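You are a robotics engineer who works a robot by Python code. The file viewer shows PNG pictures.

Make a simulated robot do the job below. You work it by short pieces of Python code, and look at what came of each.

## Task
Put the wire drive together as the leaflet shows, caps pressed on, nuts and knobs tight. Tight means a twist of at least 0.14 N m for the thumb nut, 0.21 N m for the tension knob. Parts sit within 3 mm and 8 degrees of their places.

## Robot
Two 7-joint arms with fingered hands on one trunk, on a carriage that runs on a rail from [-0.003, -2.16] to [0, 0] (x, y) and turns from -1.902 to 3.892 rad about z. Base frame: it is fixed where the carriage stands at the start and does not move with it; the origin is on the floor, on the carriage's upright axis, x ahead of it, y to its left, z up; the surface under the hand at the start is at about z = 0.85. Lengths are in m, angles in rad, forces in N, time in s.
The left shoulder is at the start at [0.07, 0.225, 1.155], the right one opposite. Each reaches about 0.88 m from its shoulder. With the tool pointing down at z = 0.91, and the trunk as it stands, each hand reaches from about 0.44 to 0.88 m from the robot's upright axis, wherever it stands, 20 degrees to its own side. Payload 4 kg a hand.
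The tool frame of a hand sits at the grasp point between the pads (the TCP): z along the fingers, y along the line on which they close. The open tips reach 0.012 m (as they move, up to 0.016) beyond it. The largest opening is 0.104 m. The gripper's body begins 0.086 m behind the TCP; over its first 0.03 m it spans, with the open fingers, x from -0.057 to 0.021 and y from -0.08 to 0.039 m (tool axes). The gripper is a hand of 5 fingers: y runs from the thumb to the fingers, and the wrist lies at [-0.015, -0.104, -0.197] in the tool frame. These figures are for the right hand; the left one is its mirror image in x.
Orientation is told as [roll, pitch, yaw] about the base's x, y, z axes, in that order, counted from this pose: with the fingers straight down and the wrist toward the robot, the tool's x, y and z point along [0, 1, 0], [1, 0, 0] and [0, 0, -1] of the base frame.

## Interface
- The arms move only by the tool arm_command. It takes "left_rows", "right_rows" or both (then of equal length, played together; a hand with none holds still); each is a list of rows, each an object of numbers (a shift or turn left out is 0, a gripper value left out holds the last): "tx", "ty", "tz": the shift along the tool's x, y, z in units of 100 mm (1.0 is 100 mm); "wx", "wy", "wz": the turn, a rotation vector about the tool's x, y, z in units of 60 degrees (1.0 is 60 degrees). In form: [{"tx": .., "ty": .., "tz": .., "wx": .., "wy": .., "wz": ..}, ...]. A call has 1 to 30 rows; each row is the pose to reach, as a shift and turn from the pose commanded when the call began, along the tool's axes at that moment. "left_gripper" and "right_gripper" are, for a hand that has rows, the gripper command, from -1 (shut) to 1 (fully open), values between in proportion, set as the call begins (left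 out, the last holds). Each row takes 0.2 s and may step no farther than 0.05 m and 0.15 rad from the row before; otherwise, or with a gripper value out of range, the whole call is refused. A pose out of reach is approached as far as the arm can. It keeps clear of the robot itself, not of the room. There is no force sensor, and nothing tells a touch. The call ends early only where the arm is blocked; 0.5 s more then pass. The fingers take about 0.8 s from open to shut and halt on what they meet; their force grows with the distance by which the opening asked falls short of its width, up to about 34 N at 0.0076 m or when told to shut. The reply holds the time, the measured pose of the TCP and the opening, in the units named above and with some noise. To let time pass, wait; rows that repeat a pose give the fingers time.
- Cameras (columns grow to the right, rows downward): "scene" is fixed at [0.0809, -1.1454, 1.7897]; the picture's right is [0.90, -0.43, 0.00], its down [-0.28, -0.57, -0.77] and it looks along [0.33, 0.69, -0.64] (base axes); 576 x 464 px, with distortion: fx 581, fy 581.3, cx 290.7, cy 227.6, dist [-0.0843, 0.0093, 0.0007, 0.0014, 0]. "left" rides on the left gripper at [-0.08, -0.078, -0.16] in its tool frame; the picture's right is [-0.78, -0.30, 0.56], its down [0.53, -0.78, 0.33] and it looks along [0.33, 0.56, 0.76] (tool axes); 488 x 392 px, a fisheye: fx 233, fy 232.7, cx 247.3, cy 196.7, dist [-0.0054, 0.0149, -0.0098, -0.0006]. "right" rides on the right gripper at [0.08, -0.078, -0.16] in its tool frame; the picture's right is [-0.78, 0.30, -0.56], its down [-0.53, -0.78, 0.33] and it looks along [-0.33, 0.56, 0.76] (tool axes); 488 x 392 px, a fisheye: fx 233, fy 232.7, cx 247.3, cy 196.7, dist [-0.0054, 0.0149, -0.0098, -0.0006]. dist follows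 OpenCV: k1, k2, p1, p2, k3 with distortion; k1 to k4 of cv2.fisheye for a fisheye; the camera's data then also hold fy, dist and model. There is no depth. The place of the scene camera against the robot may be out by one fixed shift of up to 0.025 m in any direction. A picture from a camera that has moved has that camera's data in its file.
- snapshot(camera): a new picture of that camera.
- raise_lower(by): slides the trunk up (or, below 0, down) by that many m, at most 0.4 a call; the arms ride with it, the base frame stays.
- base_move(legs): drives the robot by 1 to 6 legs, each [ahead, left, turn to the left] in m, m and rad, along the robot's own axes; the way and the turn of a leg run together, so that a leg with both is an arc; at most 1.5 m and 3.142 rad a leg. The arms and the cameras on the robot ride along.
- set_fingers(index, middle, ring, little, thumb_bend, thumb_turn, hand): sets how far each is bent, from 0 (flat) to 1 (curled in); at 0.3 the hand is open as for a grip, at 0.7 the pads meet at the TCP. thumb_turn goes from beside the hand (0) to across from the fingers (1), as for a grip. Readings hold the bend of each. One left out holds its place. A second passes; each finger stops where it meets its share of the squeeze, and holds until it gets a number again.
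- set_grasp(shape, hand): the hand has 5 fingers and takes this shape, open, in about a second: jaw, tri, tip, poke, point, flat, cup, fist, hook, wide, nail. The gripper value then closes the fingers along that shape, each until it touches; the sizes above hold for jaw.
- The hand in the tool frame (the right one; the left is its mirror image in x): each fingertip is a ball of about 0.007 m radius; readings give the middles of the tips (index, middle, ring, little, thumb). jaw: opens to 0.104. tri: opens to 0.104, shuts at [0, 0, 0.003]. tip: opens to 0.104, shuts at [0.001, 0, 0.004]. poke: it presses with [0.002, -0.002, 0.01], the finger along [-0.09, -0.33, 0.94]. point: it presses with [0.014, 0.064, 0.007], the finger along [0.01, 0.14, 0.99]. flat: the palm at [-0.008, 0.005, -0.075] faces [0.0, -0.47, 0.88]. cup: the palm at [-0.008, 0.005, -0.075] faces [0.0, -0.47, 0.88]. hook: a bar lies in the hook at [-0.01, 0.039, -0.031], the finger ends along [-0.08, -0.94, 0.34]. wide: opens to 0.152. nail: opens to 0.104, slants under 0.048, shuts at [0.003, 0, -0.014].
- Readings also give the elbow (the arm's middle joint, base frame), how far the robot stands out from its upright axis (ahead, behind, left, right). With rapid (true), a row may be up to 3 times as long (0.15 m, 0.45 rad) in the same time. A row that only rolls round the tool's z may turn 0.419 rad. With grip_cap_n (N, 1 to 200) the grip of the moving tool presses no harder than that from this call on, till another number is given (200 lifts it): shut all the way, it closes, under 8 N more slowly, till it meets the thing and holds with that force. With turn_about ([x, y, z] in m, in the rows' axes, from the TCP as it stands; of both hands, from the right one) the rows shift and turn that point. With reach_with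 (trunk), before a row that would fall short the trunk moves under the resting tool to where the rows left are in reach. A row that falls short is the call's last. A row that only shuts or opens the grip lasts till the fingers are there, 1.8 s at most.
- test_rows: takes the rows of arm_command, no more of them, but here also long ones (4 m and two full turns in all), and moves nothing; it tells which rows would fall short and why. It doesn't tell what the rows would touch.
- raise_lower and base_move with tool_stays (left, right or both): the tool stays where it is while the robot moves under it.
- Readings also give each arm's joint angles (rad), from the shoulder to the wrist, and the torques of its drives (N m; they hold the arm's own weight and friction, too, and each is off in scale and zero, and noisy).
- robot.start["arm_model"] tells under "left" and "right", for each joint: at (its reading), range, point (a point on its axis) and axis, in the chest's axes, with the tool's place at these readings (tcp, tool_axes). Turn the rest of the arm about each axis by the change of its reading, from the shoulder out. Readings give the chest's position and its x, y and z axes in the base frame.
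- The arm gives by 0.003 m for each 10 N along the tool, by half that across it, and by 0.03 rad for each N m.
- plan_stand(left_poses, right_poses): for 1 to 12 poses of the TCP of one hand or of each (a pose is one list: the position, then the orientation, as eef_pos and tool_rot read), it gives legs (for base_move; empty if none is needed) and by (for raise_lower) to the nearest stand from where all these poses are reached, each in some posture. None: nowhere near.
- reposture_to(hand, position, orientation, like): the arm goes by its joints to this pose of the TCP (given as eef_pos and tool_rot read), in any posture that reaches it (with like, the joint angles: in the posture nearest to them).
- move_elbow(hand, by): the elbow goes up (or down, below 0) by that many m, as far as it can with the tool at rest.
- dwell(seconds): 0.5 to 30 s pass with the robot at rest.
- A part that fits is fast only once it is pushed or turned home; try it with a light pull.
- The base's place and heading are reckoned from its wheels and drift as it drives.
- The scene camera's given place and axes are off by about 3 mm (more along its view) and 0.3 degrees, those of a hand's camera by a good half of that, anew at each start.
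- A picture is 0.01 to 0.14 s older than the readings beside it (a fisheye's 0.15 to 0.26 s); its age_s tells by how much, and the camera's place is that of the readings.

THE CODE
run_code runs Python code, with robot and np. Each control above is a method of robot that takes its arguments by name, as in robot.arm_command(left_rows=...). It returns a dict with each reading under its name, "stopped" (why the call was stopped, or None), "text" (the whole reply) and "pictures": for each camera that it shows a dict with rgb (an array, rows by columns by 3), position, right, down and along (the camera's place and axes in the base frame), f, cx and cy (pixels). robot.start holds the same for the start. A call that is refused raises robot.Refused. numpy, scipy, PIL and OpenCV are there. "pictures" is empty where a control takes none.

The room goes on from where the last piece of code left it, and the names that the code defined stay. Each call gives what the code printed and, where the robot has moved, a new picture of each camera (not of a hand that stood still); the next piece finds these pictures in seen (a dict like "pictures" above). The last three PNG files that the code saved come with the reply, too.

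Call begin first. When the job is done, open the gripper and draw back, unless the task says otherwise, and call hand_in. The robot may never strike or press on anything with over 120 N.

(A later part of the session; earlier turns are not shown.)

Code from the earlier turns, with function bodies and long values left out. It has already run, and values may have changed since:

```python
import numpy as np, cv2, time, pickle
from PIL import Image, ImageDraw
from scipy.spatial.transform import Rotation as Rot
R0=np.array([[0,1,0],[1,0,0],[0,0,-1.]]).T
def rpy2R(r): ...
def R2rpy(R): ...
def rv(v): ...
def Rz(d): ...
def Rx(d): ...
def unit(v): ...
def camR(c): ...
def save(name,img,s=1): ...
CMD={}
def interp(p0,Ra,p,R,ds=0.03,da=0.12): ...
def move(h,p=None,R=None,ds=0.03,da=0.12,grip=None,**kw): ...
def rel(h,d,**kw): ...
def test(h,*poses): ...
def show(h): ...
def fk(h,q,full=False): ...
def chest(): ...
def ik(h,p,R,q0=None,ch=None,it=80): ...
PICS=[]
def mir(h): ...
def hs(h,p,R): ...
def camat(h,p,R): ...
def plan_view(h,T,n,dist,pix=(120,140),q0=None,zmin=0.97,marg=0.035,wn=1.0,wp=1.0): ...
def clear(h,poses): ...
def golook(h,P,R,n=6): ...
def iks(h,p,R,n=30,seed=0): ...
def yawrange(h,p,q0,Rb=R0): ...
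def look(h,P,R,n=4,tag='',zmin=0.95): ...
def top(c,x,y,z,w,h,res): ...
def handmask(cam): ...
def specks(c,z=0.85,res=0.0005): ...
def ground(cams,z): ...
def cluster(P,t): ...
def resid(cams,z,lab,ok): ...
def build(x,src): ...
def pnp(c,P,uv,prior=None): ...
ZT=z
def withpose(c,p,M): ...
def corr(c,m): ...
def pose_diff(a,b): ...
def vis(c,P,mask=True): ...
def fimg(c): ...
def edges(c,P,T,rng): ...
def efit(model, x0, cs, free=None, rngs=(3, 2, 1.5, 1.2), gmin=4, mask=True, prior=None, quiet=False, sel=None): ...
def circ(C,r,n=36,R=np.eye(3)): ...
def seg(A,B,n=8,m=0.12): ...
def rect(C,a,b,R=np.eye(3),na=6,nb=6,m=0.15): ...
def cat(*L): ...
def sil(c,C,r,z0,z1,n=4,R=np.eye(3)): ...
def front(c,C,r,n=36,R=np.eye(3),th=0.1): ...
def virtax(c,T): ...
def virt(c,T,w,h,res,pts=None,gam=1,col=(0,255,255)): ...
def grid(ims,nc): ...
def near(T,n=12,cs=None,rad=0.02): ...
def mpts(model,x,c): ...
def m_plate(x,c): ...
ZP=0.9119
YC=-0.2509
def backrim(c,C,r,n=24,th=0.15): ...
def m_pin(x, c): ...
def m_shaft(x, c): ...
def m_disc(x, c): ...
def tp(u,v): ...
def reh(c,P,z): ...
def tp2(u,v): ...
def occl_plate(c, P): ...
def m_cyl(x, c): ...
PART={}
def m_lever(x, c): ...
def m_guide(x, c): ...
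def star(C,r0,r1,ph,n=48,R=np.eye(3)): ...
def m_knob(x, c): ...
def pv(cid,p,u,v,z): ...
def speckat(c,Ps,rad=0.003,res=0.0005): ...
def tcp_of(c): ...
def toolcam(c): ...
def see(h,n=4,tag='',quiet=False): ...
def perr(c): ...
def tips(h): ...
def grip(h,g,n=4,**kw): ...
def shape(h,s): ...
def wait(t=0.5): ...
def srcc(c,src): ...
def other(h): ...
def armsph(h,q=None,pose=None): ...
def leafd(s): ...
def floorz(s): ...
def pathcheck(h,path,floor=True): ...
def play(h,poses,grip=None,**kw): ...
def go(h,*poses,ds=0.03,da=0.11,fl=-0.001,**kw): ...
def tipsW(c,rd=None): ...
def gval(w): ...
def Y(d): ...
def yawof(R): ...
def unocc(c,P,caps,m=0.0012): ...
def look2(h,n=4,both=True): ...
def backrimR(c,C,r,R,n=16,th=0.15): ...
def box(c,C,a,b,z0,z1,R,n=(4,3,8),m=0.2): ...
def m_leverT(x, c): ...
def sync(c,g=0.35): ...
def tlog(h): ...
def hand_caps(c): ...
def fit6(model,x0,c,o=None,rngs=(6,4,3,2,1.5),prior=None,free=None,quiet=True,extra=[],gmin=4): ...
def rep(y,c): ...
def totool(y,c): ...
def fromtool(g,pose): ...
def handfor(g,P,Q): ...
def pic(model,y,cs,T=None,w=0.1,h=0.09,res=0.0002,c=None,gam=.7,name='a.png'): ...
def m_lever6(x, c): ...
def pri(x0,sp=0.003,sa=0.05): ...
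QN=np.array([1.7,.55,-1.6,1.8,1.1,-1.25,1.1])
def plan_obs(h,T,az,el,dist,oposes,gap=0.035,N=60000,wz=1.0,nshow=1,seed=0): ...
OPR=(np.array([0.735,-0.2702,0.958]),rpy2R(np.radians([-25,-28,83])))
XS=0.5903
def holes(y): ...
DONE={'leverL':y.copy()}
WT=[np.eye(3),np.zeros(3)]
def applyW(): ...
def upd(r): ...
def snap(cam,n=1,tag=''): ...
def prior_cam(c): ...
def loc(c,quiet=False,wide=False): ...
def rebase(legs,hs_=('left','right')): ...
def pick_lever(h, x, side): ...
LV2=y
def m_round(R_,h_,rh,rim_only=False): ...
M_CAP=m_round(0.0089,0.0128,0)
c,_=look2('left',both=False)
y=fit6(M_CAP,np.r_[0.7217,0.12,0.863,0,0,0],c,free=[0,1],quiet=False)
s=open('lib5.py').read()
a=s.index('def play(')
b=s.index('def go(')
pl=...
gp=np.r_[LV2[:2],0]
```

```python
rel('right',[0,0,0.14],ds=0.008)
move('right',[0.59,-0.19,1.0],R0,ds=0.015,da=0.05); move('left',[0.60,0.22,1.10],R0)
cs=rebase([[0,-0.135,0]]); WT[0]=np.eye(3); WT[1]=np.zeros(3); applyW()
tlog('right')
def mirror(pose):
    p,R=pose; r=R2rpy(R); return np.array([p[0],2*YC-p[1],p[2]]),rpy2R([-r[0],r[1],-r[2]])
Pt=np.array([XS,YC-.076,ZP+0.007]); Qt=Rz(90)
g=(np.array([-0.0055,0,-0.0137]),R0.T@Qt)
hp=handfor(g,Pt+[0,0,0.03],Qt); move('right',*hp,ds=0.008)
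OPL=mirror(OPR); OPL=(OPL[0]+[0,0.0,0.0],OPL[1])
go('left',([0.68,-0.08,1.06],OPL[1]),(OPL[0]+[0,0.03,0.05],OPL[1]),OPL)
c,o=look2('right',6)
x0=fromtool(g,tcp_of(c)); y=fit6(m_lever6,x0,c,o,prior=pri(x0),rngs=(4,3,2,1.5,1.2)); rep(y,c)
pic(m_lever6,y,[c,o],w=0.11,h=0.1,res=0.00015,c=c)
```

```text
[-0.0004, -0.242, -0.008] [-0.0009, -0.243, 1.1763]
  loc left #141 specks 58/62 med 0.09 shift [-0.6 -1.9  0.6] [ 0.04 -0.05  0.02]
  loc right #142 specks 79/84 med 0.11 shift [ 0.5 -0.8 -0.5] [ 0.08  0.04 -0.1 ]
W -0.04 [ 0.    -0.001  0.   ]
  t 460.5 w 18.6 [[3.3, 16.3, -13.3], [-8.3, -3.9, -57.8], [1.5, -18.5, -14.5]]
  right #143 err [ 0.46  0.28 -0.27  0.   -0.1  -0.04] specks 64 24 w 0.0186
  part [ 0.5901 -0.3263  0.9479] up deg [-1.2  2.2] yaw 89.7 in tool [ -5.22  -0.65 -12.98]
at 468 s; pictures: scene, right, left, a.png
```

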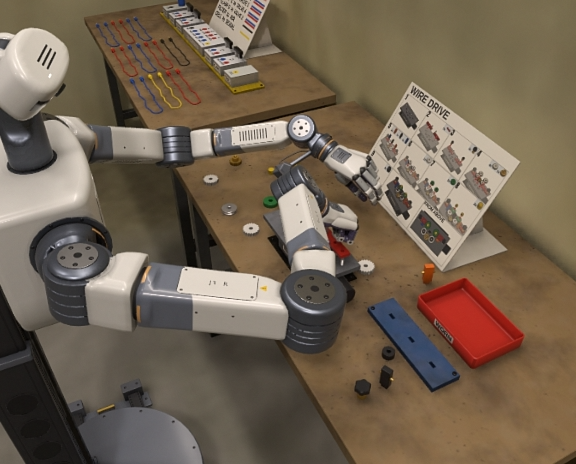

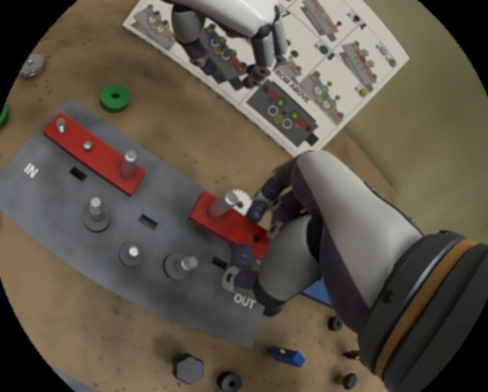

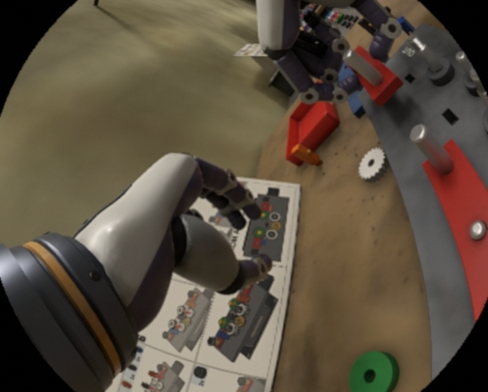

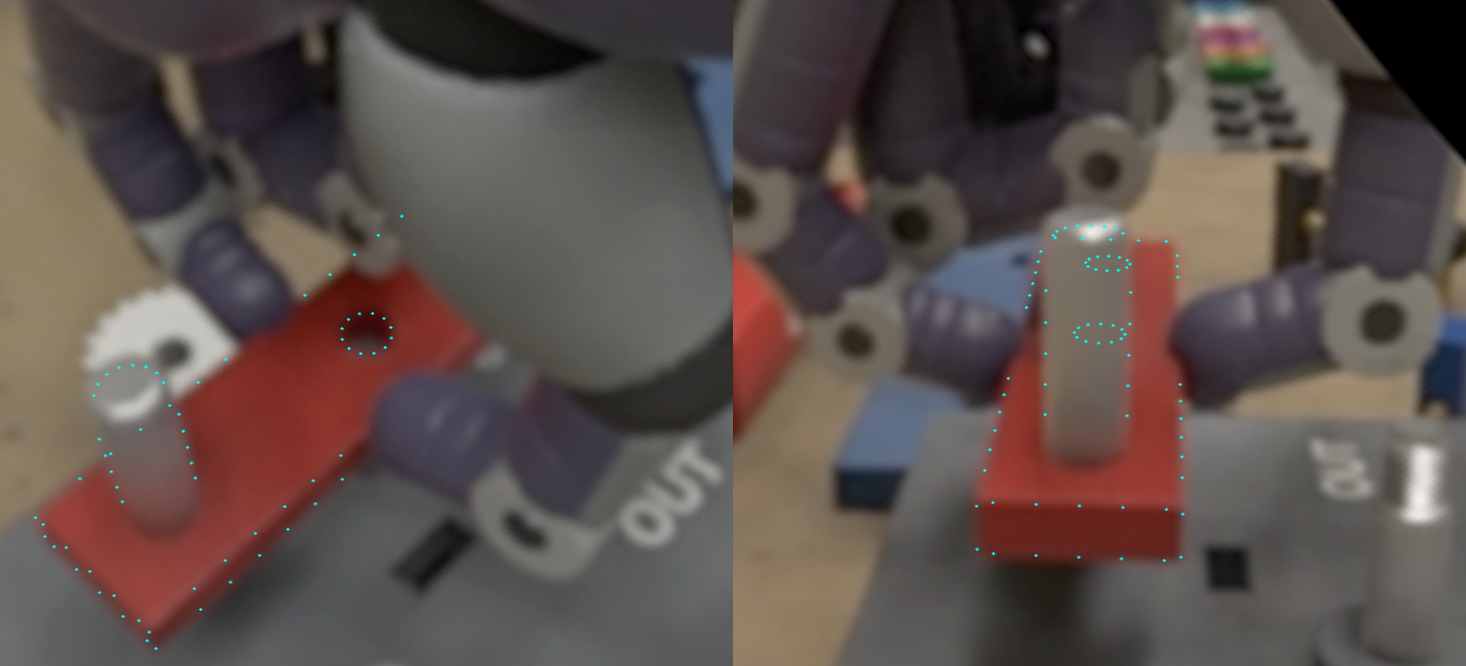

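```python
def m_lever6(x,c):
    R=rv(x[3:6]); C=x[:3]; pin=C+R@[.04,0,0]
    P,T,u=circ(pin+R@[0,0,.0298],.004,16,R); d=c['position']-P
    B=box(c,C+R@[.004,0,0],.098,.0238,-.007,0,R,n=(16,7,2),m=.08)
    low=((B[0]-C)@R[:,2]<-.0065); el=abs(unit(c['position']-C)@R[:,2])
    return cat((B[0],B[1],B[2]&~(low&(el>0.7))),circ(C,.0038,12,R)[:2]+(np.full(12,el>.6),),sil(c,pin,.005,0.002,.026,7,R),(P,T,(u*d).sum(1)<0.0))
y=fit6(m_lever6,y,c,o,prior=pri(x0),rngs=(3,2,1.5,1.2)); rep(y,c)
g=totool(y,c); sync(c,0.3)
move('right',*handfor(g,[XS,YC-.076,0.9375],Qt),ds=0.006,da=0.02)
c,o=look2('right',6)
x0=fromtool(g,tcp_of(c)); y=fit6(m_lever6,x0,c,o,prior=pri(x0,.002,.03),rngs=(3,2,1.5,1.2)); rep(y,c)
a,b=holes(y); print((a-[XS,YC-.076,ZP])*1e3,(b-[XS,YC-.108,ZP])*1e3)
pic(m_lever6,y,[c,o],w=0.11,h=0.1,res=0.00018,c=c)
```

```text
part [ 0.5902 -0.3265  0.9478] up deg [-0.2  2.1] yaw 89.7 in tool [ -5.39  -0.52 -12.85]
  right #145 err [-0.08  0.54 -0.55 -0.22 -0.07  0.16] specks 61 25 w 0.0186
  part [ 0.59   -0.3262  0.9372] up deg [-0.   0.2] yaw 89.9 in tool [ -5.26  -0.74 -13.03]
[-0.2991  0.6915 18.2577] [-0.3647  0.6917 18.3504]
at 470 s; pictures: scene, right, a.png
```

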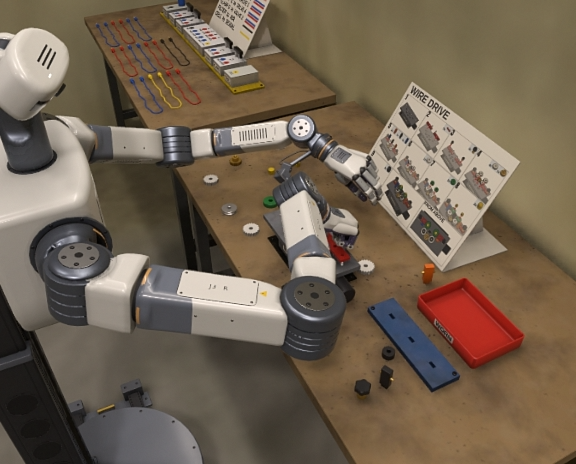

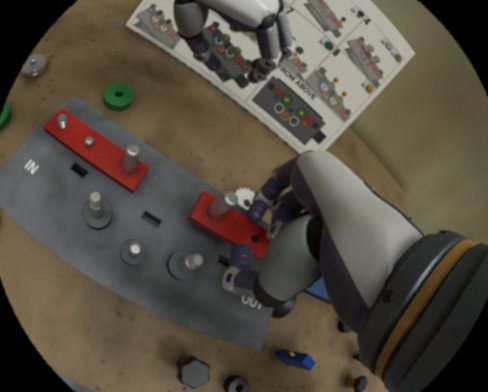

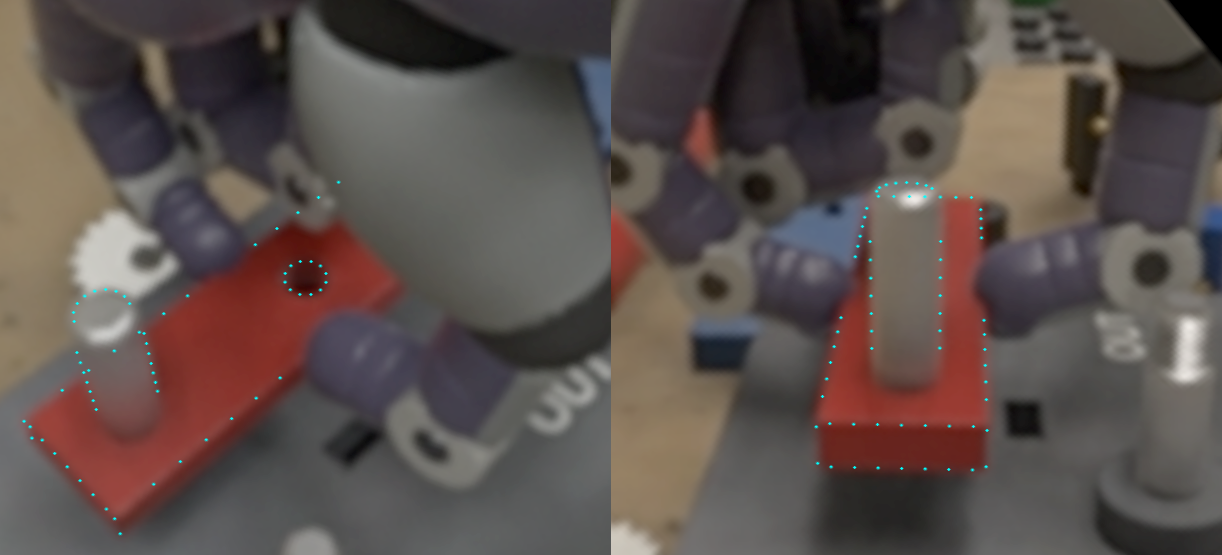

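```python
g=totool(y,c)
for i,dz in enumerate((-0.005,-0.005,-0.004,-0.003)):
    rel('right',[0.0002 if i==0 else 0,-0.0005 if i==0 else 0,dz],ds=0.0015)
    c,o=look2('right',4)
    x0=fromtool(totool(y,cp) if i else g,tcp_of(c)); y=fit6(m_lever6,x0,c,o,prior=pri(x0,sa=.1),rngs=(5,3,2,1.5,1.2)); rep(y,c); cp=c
    a,b=holes(y); print((a-[XS,YC-.076,ZP])*1e3,(b-[XS,YC-.108,ZP])*1e3, tcp_of(c)[0][2]-ZP)
    if abs(b[2]-a[2])>0.0035 or np.linalg.norm(totool(y,c)[0]-g[0])>0.002: break
pic(m_lever6,y,[c,o],w=0.11,h=0.1,res=0.00018,c=c)
```

```text
right #147 err [-0.35  0.2   0.14 -0.23 -0.07  0.15] specks 55 25 w 0.0186
  part [ 0.5899 -0.327   0.933 ] up deg [0.3 0.4] yaw 89.9 in tool [ -5.25  -0.71 -13.15]
[-0.3851 -0.168  14.0643] [-0.4362 -0.1672 14.2883] 0.008095597854337222
  right #149 err [-0.01  0.33  0.1  -0.21 -0.06  0.16] specks 52 26 w 0.0186
  part [ 0.5903 -0.3269  0.928 ] up deg [0.2 0.4] yaw 90.1 in tool [ -5.27  -0.74 -13.19]
[-0.05   -0.075   9.0687] [ 0.0144 -0.074   9.3153] 0.0030573867274680255
  right #151 err [-0.32  0.46 -0.11 -0.2  -0.09  0.14] specks 53 26 w 0.0186
  part [ 0.5903 -0.3269  0.9234] up deg [0.1 0. ] yaw 90.5 in tool [ -5.37  -0.37 -12.85]
[0.0117 0.0167 4.506 ] [0.3117 0.0181 4.5247] -0.001154052899395741
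  right #153 err [-0.2   0.47 -0.58 -0.22 -0.08  0.15] specks 52 26 w 0.0186
  part [ 0.5904 -0.3269  0.9197] up deg [0.3 0. ] yaw 90.5 in tool [ -5.41  -0.44 -12.61]
[0.0359 0.0052 0.8041] [0.3262 0.0065 0.8045] -0.004622253773558516
at 476 s; pictures: scene, right, a.png
```

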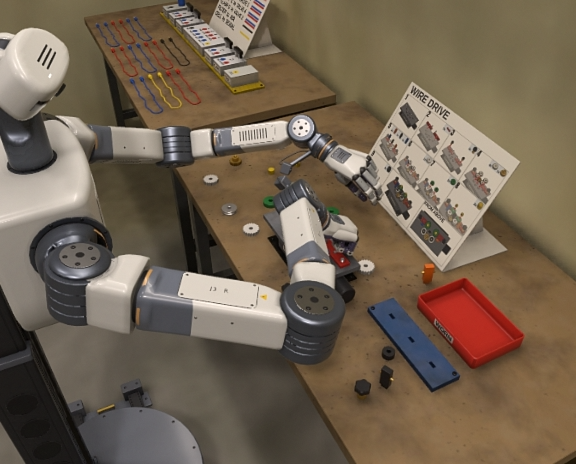

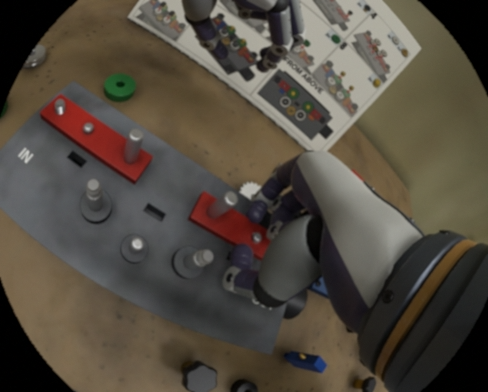

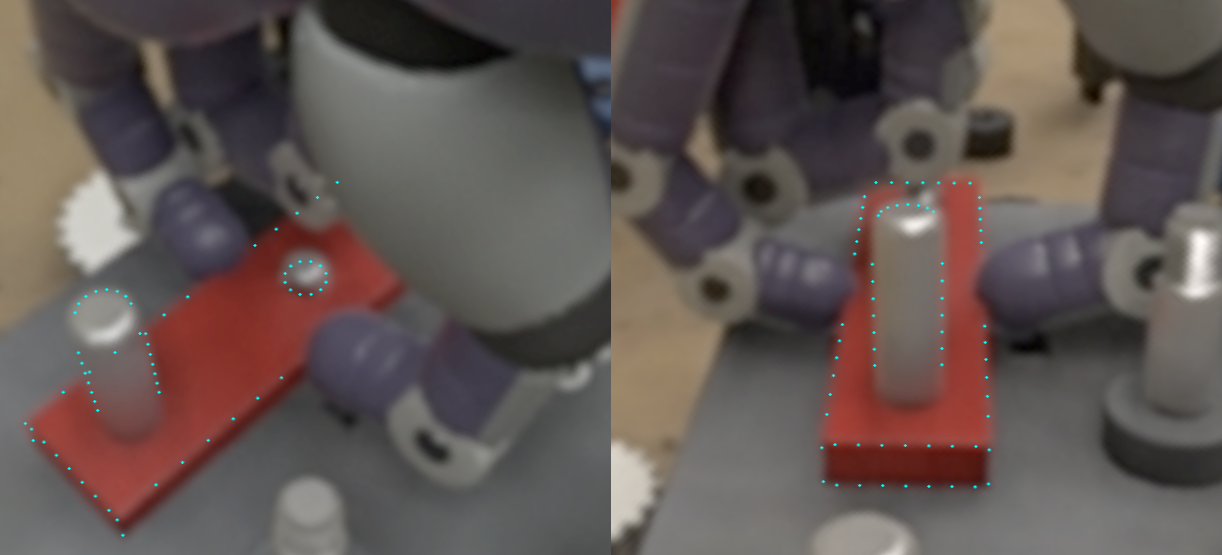

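```python
rel('right',[0,0,-0.0012],ds=0.001)
grip('right',gval(0.032),n=2); rel('right',[0,0,0.06],ds=0.01); move('right',[0.60,-0.40,1.0],R0)
c,o=look2('right',4); sync(c)
for n,s in(('leverL',1),('leverR',-1)):
    x0=np.r_[XS,YC+s*.076,ZP+.0072,0,0,-s*np.pi/2]; y=fit6(m_lever6,x0,c,o if s<0 else None,prior=pri(x0,sa=.03),rngs=(3,2,1.5,1.2)); rep(y,c); DONE[n]=y
pic(m_lever6,y,[c,o],w=0.12,h=0.08,res=0.00025,c=c)
for n,yw in(('knob1',-71),('knob2',-101)):
    p=PART[n][:3]; print(n,test('right',(p+[0,0,.13],Y(yw)),(p,Y(yw))).split('\n')[0],ik('right',p,Y(yw),QN))
```

```text
right #155 err [-0.59  0.43 -0.72  0.23  0.06  0.23] specks 72 25 w 0.0321
  part [ 0.5907 -0.1746  0.9173] up deg [-0.4  0.8] yaw -89.9 in tool [224.7   -7.71  82.86]
  part [ 0.5901 -0.3264  0.9194] up deg [-0.2 -0. ] yaw 90.6 in tool [72.92 -8.91 80.17]
knob1 every row is in reach (array([ 1.5153,  0.3296, -1.816 ,  1.8687,  1.2202, -1.9441,  2.7811]), np.float64(5.31777145041034e-05))
knob2 every row is in reach (array([ 1.4181,  1.0161, -1.6791,  1.8432,  1.0938, -1.9205,  2.5811]), np.float64(3.85250466341051e-06))
at 482 s; pictures: scene, right, a.png
```

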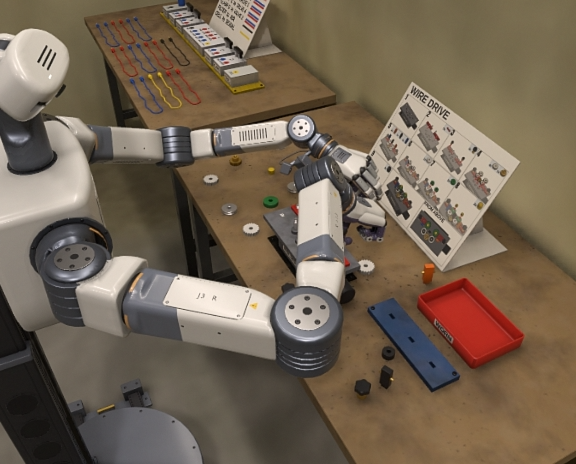

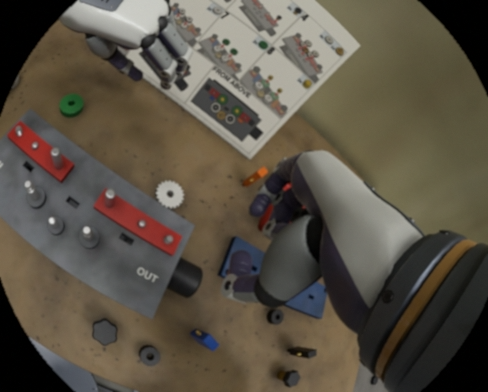

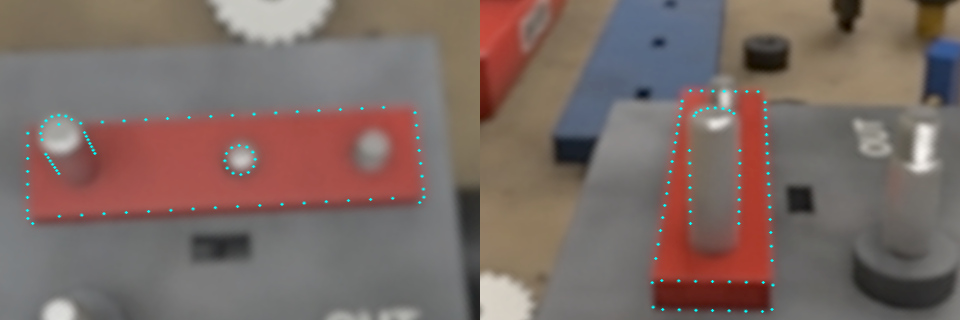

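```python
def obs_out(h):
    p,R=CMD[h]; s=1 if h=='left' else -1
    go(h,(p+[0,s*0.03,0.05],R),([0.68,YC+s*0.22,1.07],R),([0.60,YC+s*0.36,1.10],R0))
def obs_in(h,OP):
    s=1 if h=='left' else -1
    go(h,([0.68,OP[0][1]+s*0.15,1.07],OP[1]),(OP[0]+[0,s*0.03,0.05],OP[1]),OP)
obs_out('left')
shape('right','tri'); grip('right',gval(0.042))
x=PART['knob1']; p=np.r_[x[:2],0]; yw=np.degrees(x[3])+30; print(yw)
go('right',([0.50,-0.38,1.0],Y(-35)),(p+[0,0,1.0],Y(yw)))
move('right',p+[0,0,0.93],ds=0.015)
c,_=look2('right',both=False); sync(c,0.6)
y=fit6(m_knob,x,c,free=[0,1,3],quiet=False,rngs=(3,2,1.5))
save('a.png',virt(c,x[:3]+[0,0,.02],0.14,0.12,0.0002,np.r_[mpts(m_knob,y,c)],gam=.7))
```

```text
-70.93550787754651
  right #157 err [-0.18  0.25 -0.34  0.05 -0.22 -0.09] specks 39  w 0.0428
  fit [ 0.4671 -0.3441  0.8807 -1.7566  0.0148  0.0009  0.0067  0.0086] n 45 views 1 mad 0.18
at 495 s; pictures: scene, right, left, a.png
```

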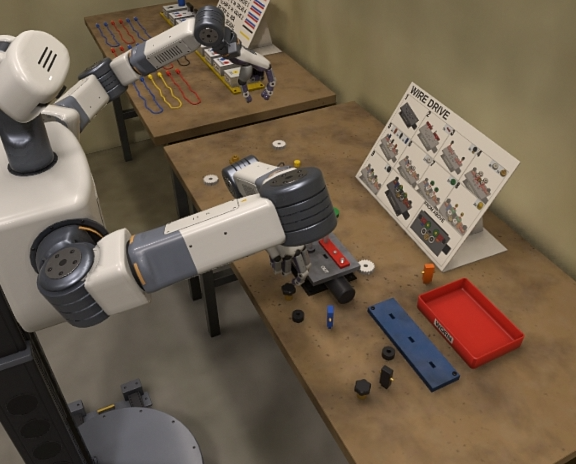

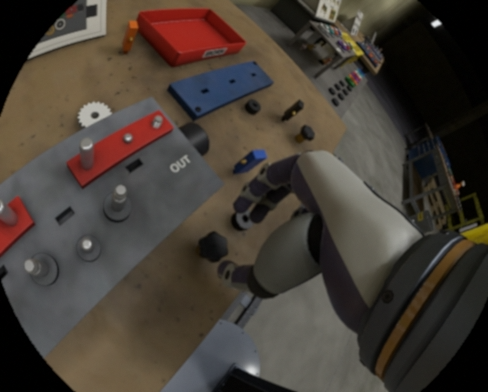

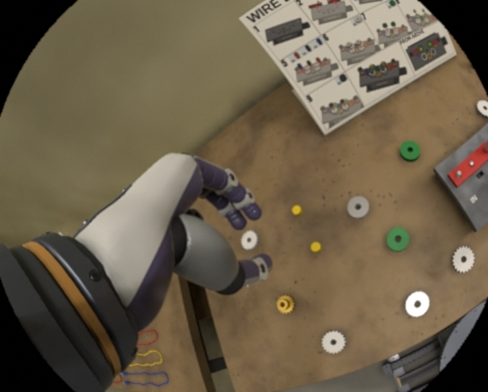

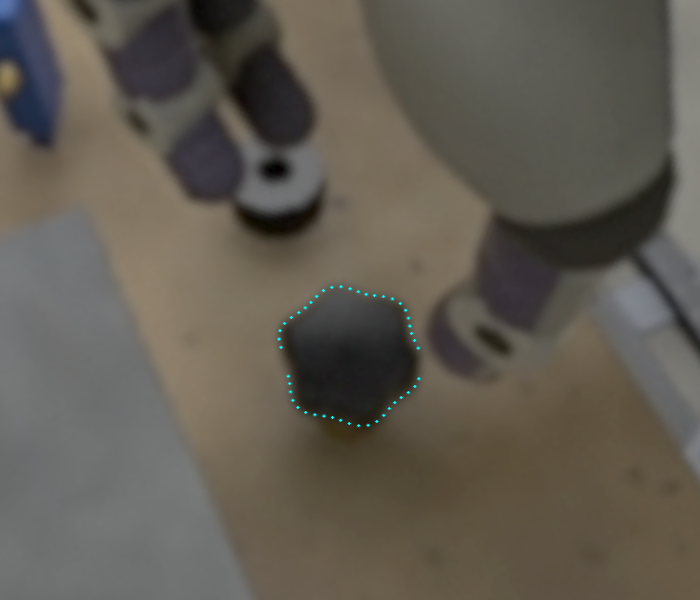

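```python
def m_knob6(x,c): # centre of the head's upper rim plane, rotvec (x axis through a lobe)
    R=rv(x[3:6]); C=x[:3]
    P,T,u=star(C,.0149,.0009,0,48,R); d=c['position']-P; s=(u*d).sum(1)/np.linalg.norm(d,axis=1)
    el=unit(c['position']-C)@R[:,2]; L=[(P,T,s<-0.03),(P-R[:,2]*KH,T,s>0.03)]
    Pb,Tb,vb=front(c,C-R[:,2]*KL,KR,20,R,th=0.25); L.append((Pb,Tb,vb&(el<0.8)))
    Ps,Ts,vs=sil(c,C,KR,-KL,-KL+.012,5,R); L.append((Ps,Ts,vs&(el<0.55)))
    return cat(*L)
KH=0.0072; KL=0.0306; KR=0.0085
Rg=CMD['right'][1]; gp=np.r_[y[:2],0]-Rg[:,1]*0.0007
move('right',gp+[0,0,0.895],ds=0.01); move('right',gp+[0,0,0.8805],ds=0.005)
grip('right',-1,n=1,grip_cap_n=7); wait(1.5); tlog('right')
c1,_=look2('right',both=False); x0=np.r_[y[:3],0,0,y[3]]; y1=fit6(m_knob6,x0,c1,free=[0,1,5],rngs=(3,2,1.5)); rep(y1,c1); g=totool(y1,c1)
rel('right',[0,0,0.012],ds=0.004); c2,_=look2('right',both=False); tlog('right')
x0=fromtool(g,tcp_of(c2)); y2=fit6(m_knob6,x0,c2,prior=pri(x0,0.001,0.04),rngs=(3,2,1.5)); rep(y2,c2)
save('a.png',grid([virt(k,yy[:3],0.07,0.07,0.00014,mpts(m_knob6,yy,k),gam=.6) for k,yy in((c1,y1),(c2,y2))],2))
```

```text
t 499.8 w 24.5 [[8.8, 18.1, 3.5], [-9.0, 18.8, 3.7], [1.2, -20.4, 3.5]]
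  right #158 err [ 0.01 -0.44  0.16 -0.01 -0.13 -0.05] specks 33  w 0.0245
  part [ 0.4664 -0.3425  0.8807] up deg [ 0. -0.] yaw -100.1 in tool [ 0.02 -1.51 -0.07]
  right #159 err [-0.1  -0.28 -0.38 -0.02 -0.08 -0.07] specks 29  w 0.0245
  t 502.0 w 24.5 [[8.8, 18.1, 3.5], [-9.0, 18.8, 3.7], [1.2, -20.4, 3.5]]
  part [ 0.4663 -0.3424  0.8921] up deg [ 0.5 -0.1] yaw -100.4 in tool [ 0.01 -1.41  0.03]
at 502 s; pictures: scene, right, a.png
```

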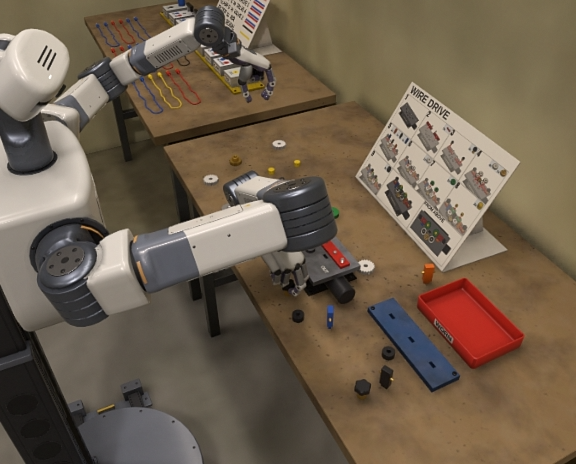

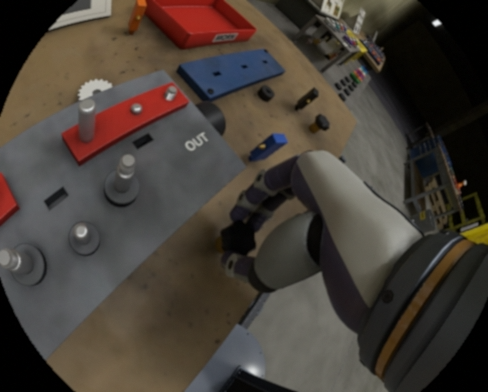

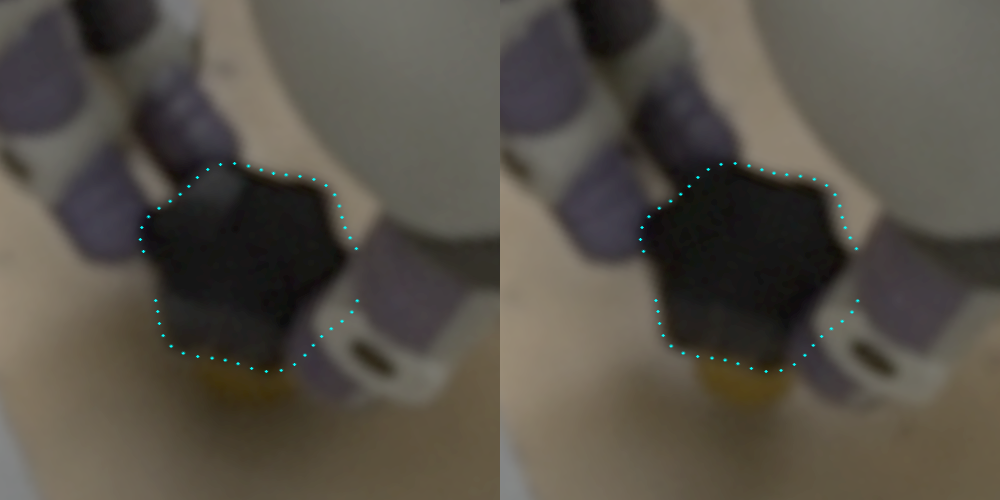

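```python
rel('right',[0,0,0.115],ds=0.015)
SR=np.array([XS,YC-.108,0]); SL=np.array([XS,YC+.108,0])
go('right',(SR+[0,0,1.005],Y(10)),ds=0.02,da=0.08); move('right',SR+[0,0,0.975],ds=0.01)
OPL2=(OPL[0]+[0,-0.03,0.0],OPL[1])
obs_in('left',OPL2)
c,o=look2('right',6); sync(c,0.4)
x0=fromtool(g,tcp_of(c)); y=fit6(m_knob6,x0,c,o,prior=pri(x0,.002,.05),rngs=(4,3,2,1.5,1.2)); rep(y,c)
pic(m_knob6,y,[c,o],T=y[:3]-[0,0,.015],w=0.08,h=0.09,res=0.00012,c=c,gam=.6)
```

```text
right #160 err [ 0.19  0.34 -0.08 -0.22  0.19  0.15] specks 71 30 w 0.0245
  part [ 0.5902 -0.3584  0.9741] up deg [0.7 9.4] yaw -22.6 in tool [ 0.18 -0.26  0.81]
at 514 s; pictures: scene, right, left, a.png
```

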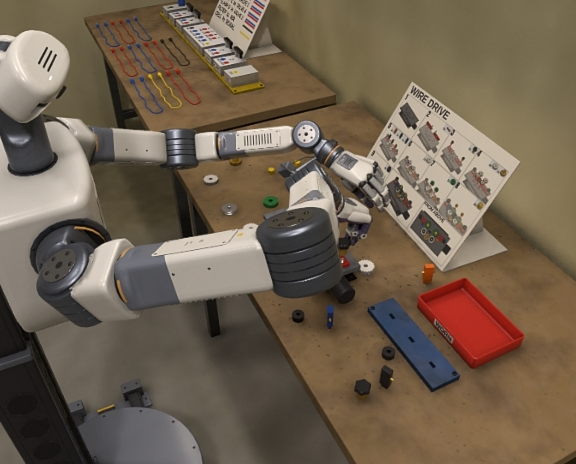

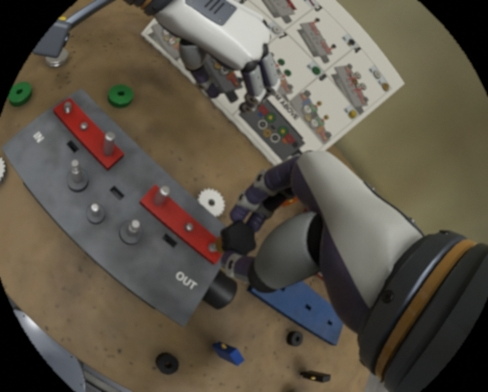

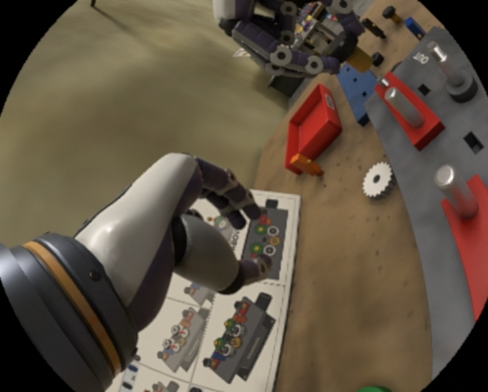

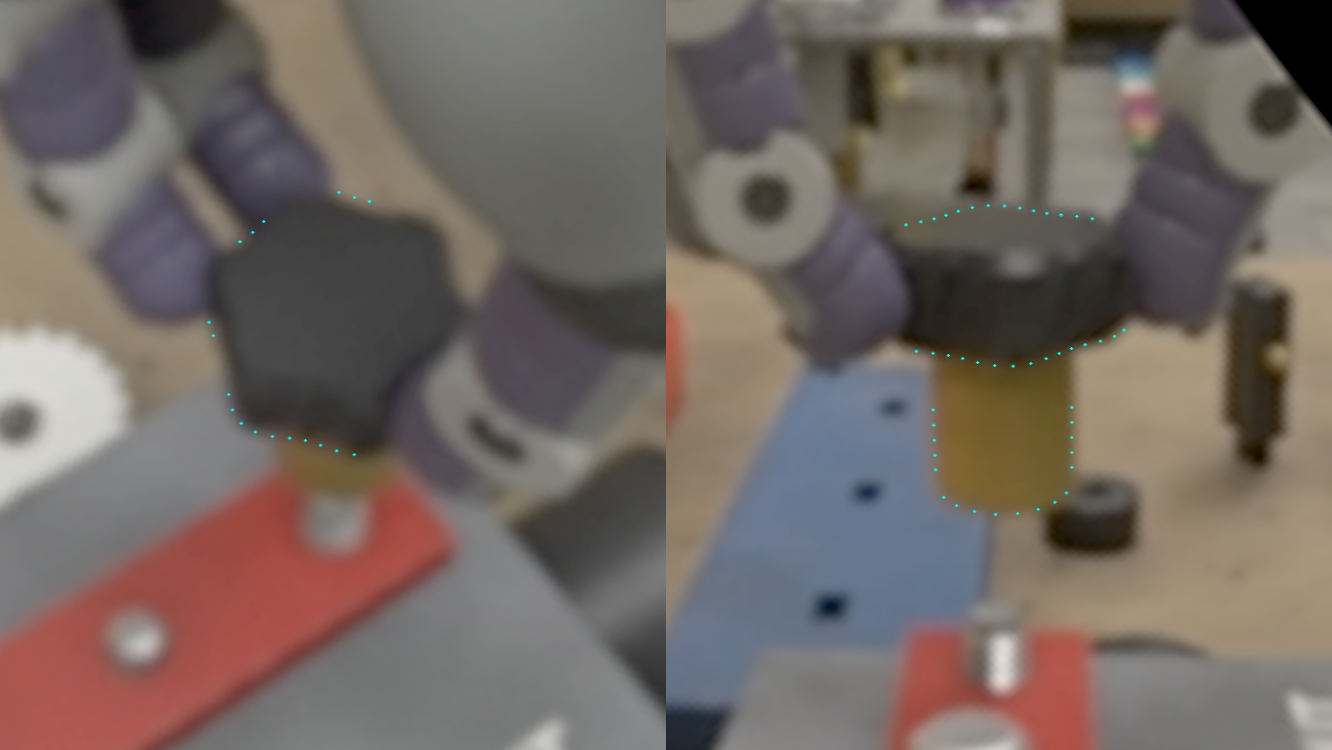

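```python
def m_knobD(x,c): # bush bottom centre, rotvec, z of lower rim, z of upper rim, r0, r1, rb
    R=rv(x[3:6]); B=x[:3]; ez=R[:,2]; C=B+ez*x[7]
    P,T,u=star(C,x[8],x[9],0,48,R); d=c['position']-P; s=(u*d).sum(1)/np.linalg.norm(d,axis=1)
    el=unit(c['position']-C)@ez; L=[(P,T,s<-0.03),(P-ez*(x[7]-x[6]),T,s>0.03)]
    Pb,Tb,vb=front(c,B,x[10],24,R,th=0.25); L.append((Pb,Tb,vb&(el<0.84)))
    Ps,Ts,vs=sil(c,B,x[10],0,.014,6,R); L.append((Ps,Ts,vs&(el<0.55)))
    return cat(*L)
x0=fromtool(g,tcp_of(c)); x0[:3]-=[0,0,0.0306]; x0=np.r_[x0,0.0205,0.031,.0147,.0009,.0083]
yy=fit6(m_knobD,x0,c,o,free=[0,1,2,5,6,7,8,9,10],rngs=(4,3,2,1.5,1.2),quiet=False); rep(yy,c)
KD=yy[6:].copy()
def m_knob6(x,c): return m_knobD(np.r_[x[:6],KD],c)
y=fit6(m_knob6,yy[:6],c,o,prior=pri(yy[:6],.002,.05),rngs=(2,1.5,1.2),quiet=False); rep(y,c)
save('b.png',np.abs(c['rgb'].astype(int)-c1['rgb'])[190:290,190:290]*3,5)
pic(m_knob6,y,[c,o],T=y[:3]+[0,0,.015],w=0.07,h=0.07,res=0.00012,c=c,gam=.6)
```

```text
fit [ 0.5896 -0.3585  0.9447 -0.0088  0.0023 -0.3859  0.0203  0.0325  0.0134  0.001   0.0086] n 85 views 2 mad 0.12
  part [ 0.5896 -0.3585  0.9447] up deg [0.2 0.5] yaw -22.1 in tool [ 0.35 -0.77 30.27]
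  fit [ 0.5894 -0.3584  0.9447 -0.0164  0.0195 -0.3792] n 92 views 2 mad 0.10
  part [ 0.5894 -0.3584  0.9447] up deg [1.3 0.7] yaw -21.7 in tool [ 0.41 -0.9  30.23]
Traceback (most recent call last):
  File "code65", line 14, in <module>
    save('b.png',np.abs(c['rgb'].astype(int)-c1['rgb'])[190:290,190:290]*3,5)
    ~~~~^^^^^^^^^^^^^^^^^^^^^^^^^^^^^^^^^^^^^^^^^^^^^^^^^^^^^^^^^^^^^^^^^^^^^
cv2.error: OpenCV(4.12.0) /io/opencv/modules/imgproc/src/resize.cpp:4086: error: (-215:Assertion failed) func != 0 in function 'resize'
at 514 s; pictures: none, as the robot has not moved
```

```python
s=open('lib0.py').read(); 
def save(name,img,s=1):
    img=np.clip(img,0,255).astype(np.uint8)
    if s!=1: img=cv2.resize(img,None,fx=s,fy=s,interpolation=cv2.INTER_CUBIC)
    Image.fromarray(img).save(name)
g=(np.array([0.0003,-0.001,0.0303]),g[1])
def at(g,P,yaw): R=Y(yaw); return np.array(P)-R@g[0],R
go('right',at(g,SR+[0,0,0.945],100),ds=0.02,da=0.1)
move('right',*at(g,SR+[0,0,0.931],100),ds=0.005)
c,o=look2('right',6)
x0=fromtool(g,tcp_of(c)); y=fit6(m_knob6,x0,c,o,prior=pri(x0,.001,.02),rngs=(3,2,1.5,1.2)); rep(y,c); print((y[:3]-SR)*1e3)
pic(m_knob6,y,[c,o],T=y[:3]+[0,0,.01],w=0.07,h=0.07,res=0.00012,c=c,gam=.6)
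```

```text
Traceback (most recent call last):
  File "code66", line 9, in <module>
    go('right',at(g,SR+[0,0,0.945],100),ds=0.02,da=0.1)
    ~~^^^^^^^^^^^^^^^^^^^^^^^^^^^^^^^^^^^^^^^^^^^^^^^^^
AssertionError: ('clearance leaflet,floor,arm,ik', array([ 0.1868, -0.0121,  0.0427,  0.    ]))
at 514 s; pictures: none, as the robot has not moved
```

```python
go('right',at(g,SR+[0,0,0.945],100),ds=0.02,da=0.1,fl=-0.03)
move('right',*at(g,SR+[0,0,0.931],100),ds=0.005)
c,o=look2('right',6)
x0=fromtool(g,tcp_of(c)); y=fit6(m_knob6,x0,c,o,prior=pri(x0,.001,.02),rngs=(3,2,1.5,1.2)); rep(y,c); print((y[:3]-SR)*1e3)
pic(m_knob6,y,[c,o],T=y[:3]+[0,0,.01],w=0.07,h=0.07,res=0.00012,c=c,gam=.6)
```

```text
right #162 err [ 0.03  0.86  0.   -0.26 -0.03 -0.12] specks 46 26 w 0.0245
  part [ 0.5914 -0.3589  0.931 ] up deg [-3.2  3.7] yaw 66.8 in tool [-0.63 -1.88 30.33]
[  1.1057   0.0153 930.978 ]
at 519 s; pictures: scene, right, a.png
```

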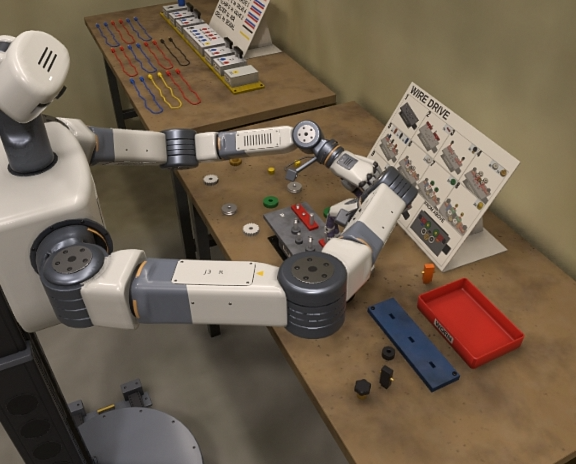

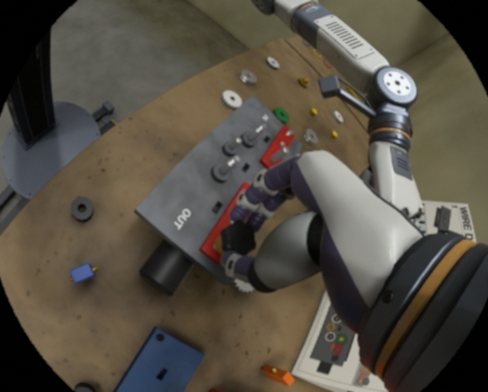

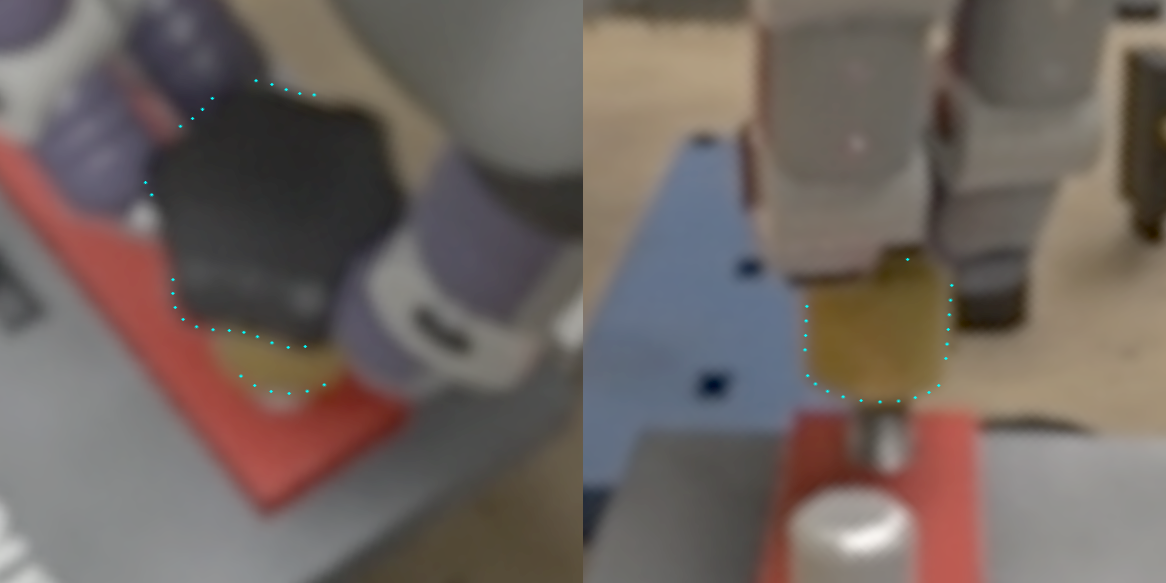

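```python
src=r'''
FL=np.diag([1.,-1,-1])  # "upright tool frame": z up
def intool(k,c):
    # picture k expressed in the upright tool frame of the hand of c at that time
    p,R=tcp_of(c); U=R@FL; kk=withpose(k,U.T@(k['position']-p),U.T@camR(k))
    kk['caps']=[(U.T@(a-p),U.T@(b-p),r) for a,b,r in hand_caps(c)]; return kk
def gfit(model,g,pairs,extra=[],free=None,rngs=(3,2,1.5,1.2),sp=0.002,sa=0.05,name='a.png',dz=0.0,w=0.06,h=0.06,gam=.6,gmin=4):
    ks=[intool(k,c) for c,o in pairs for k in(c,o) if k is not None]
    x0=np.r_[FL@g[0],Rot.from_matrix(FL@g[1]).as_rotvec(),extra]; p=pri(x0[:6],sp,sa)
    y=efit(model,x0,ks,free,rngs=rngs,mask=False,sel=lambda k,P:unocc(k,P,k['caps']),prior=lambda x:p(x[:6]),quiet=True,gmin=gmin)
    g=(FL@y[:3],FL@rv(y[3:6])); print('  g',(g[0]*1e3).round(2),'up(tool x,y) deg',np.degrees(g[1][:2,2]).round(1),'spin %.1f'%np.degrees(np.arctan2(g[1][1,0],g[1][0,0])),y[6:])
    ims=[]
    for k in ks:
        P=mpts(model,y,k); ims.append(virt(k,y[:3]+[0,0,dz],w,h,w/370,P[unocc(k,P,k['caps'])],gam=gam))
    if name: save(name,grid(ims,min(4,len(ims))))
    return g,y[6:]
'''
open('lib15.py','w').write(src); exec(src)
pairs=[(PICS[160],PICS[161]),(c,o)]
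g2,KD2=gfit(m_knobD,g,pairs,extra=KD,dz=0.014,sa=.1)
```

```text
g [-0.53 -1.08 30.26] up(tool x,y) deg [2.4 1.5] spin 122.0 [0.0208 0.032  0.0136 0.0009 0.0087]
at 519 s; pictures: a.png
```

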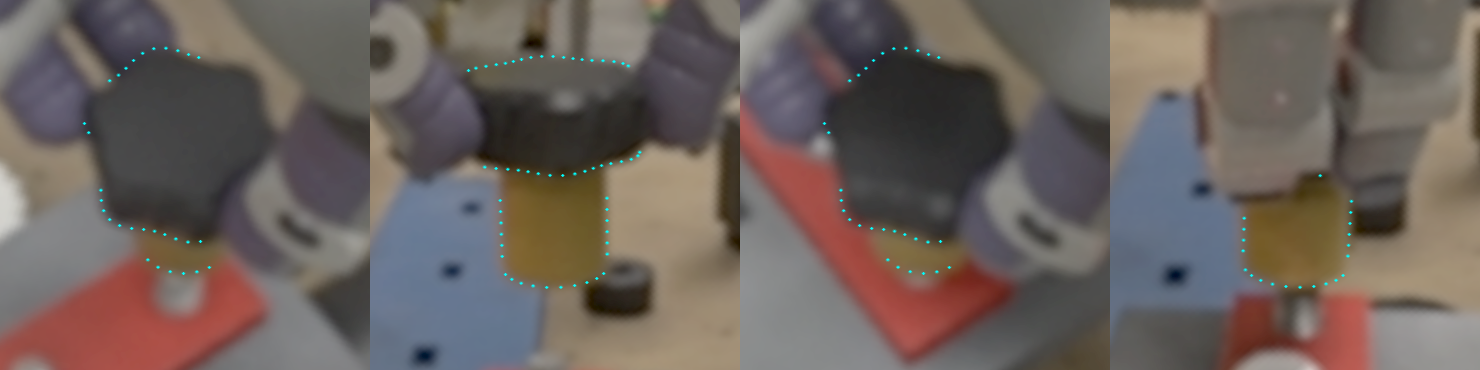

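```python
g=g2; KD=KD2
def upright(g,P,yaw):
    R=Y(yaw); up=R@g[1][:,2]; ax=np.cross(up,[0,0,1.]); R=rv(ax/np.linalg.norm(ax)*np.arcsin(np.linalg.norm(ax)))@R if np.linalg.norm(ax)>1e-9 else R
    return np.array(P)-R@g[0],R
def where(g,c,T):
    y=fromtool(g,tcp_of(c)); print('  by hand pose: dxy mm',((y[:2]-T[:2])*1e3).round(2),'z %.4f'%y[2]); return y
move('right',*upright(g,SR+[0,0,0.930],100),ds=0.005,da=0.02)
c,_=look2('right',both=False); y=where(g,c,SR); sync(c,0.5)
ims=[]
for z in(0.9265,0.9235,0.9205):
    move('right',*upright(g,SR+[0,0,z],100),ds=0.0012)
    c,o=look2('right'); x0=where(g,c,SR); y=fit6(m_knob6,x0,c,o,prior=pri(x0,.002,.02),rngs=(4,3,2,1.5,1.2)); rep(y,c); tlog('right')
    ims.append(virt(o,SR+[0,0,.93],0.05,0.05,0.00012,mpts(m_knob6,y,o),gam=.6))
    if y[2]>z+0.0015: break
save('a.png',grid(ims,3))
```

```text
right #164 err [-0.31  1.   -0.42 -0.13  0.02 -0.09] specks 45  w 0.0239
  by hand pose: dxy mm [-0.32  0.94] z 0.9296
  right #165 err [-0.67  0.37  0.52 -0.13 -0.03 -0.09] specks 48 29 w 0.0239
  by hand pose: dxy mm [-0.65  0.3 ] z 0.9270
  part [ 0.5902 -0.3595  0.9267] up deg [-0.8  2. ] yaw 67.3 in tool [-0.97 -2.1  30.51]
  t 522.4 w 23.9 [[8.8, 18.1, 3.5], [-9.0, 18.8, 3.7], [-0.4, -19.5, 2.9]]
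  right #167 err [-0.91  0.7   1.43 -0.06 -0.08 -0.05] specks 46 28 w 0.0238
  by hand pose: dxy mm [-0.87  0.67] z 0.9249
  part [ 0.5909 -0.3594  0.9248] up deg [-3.4  3.6] yaw 66.6 in tool [-1.75 -2.52 30.28]
  t 523.8 w 23.8 [[8.8, 18.1, 3.5], [-9.0, 18.8, 3.7], [1.1, -20.2, 3.5]]
  right #169 err [-0.8   0.8   3.87 -0.   -0.13 -0.07] specks 42 26 w 0.0243
  by hand pose: dxy mm [-0.73  0.8 ] z 0.9244
  part [ 0.5911 -0.3596  0.925 ] up deg [-3.9  4. ] yaw 66.3 in tool [-1.73 -2.83 29.52]
  t 525.2 w 24.3 [[8.8, 18.1, 3.5], [-9.0, 18.8, 3.7], [1.1, -20.2, 3.5]]
at 525 s; pictures: scene, right, a.png
```

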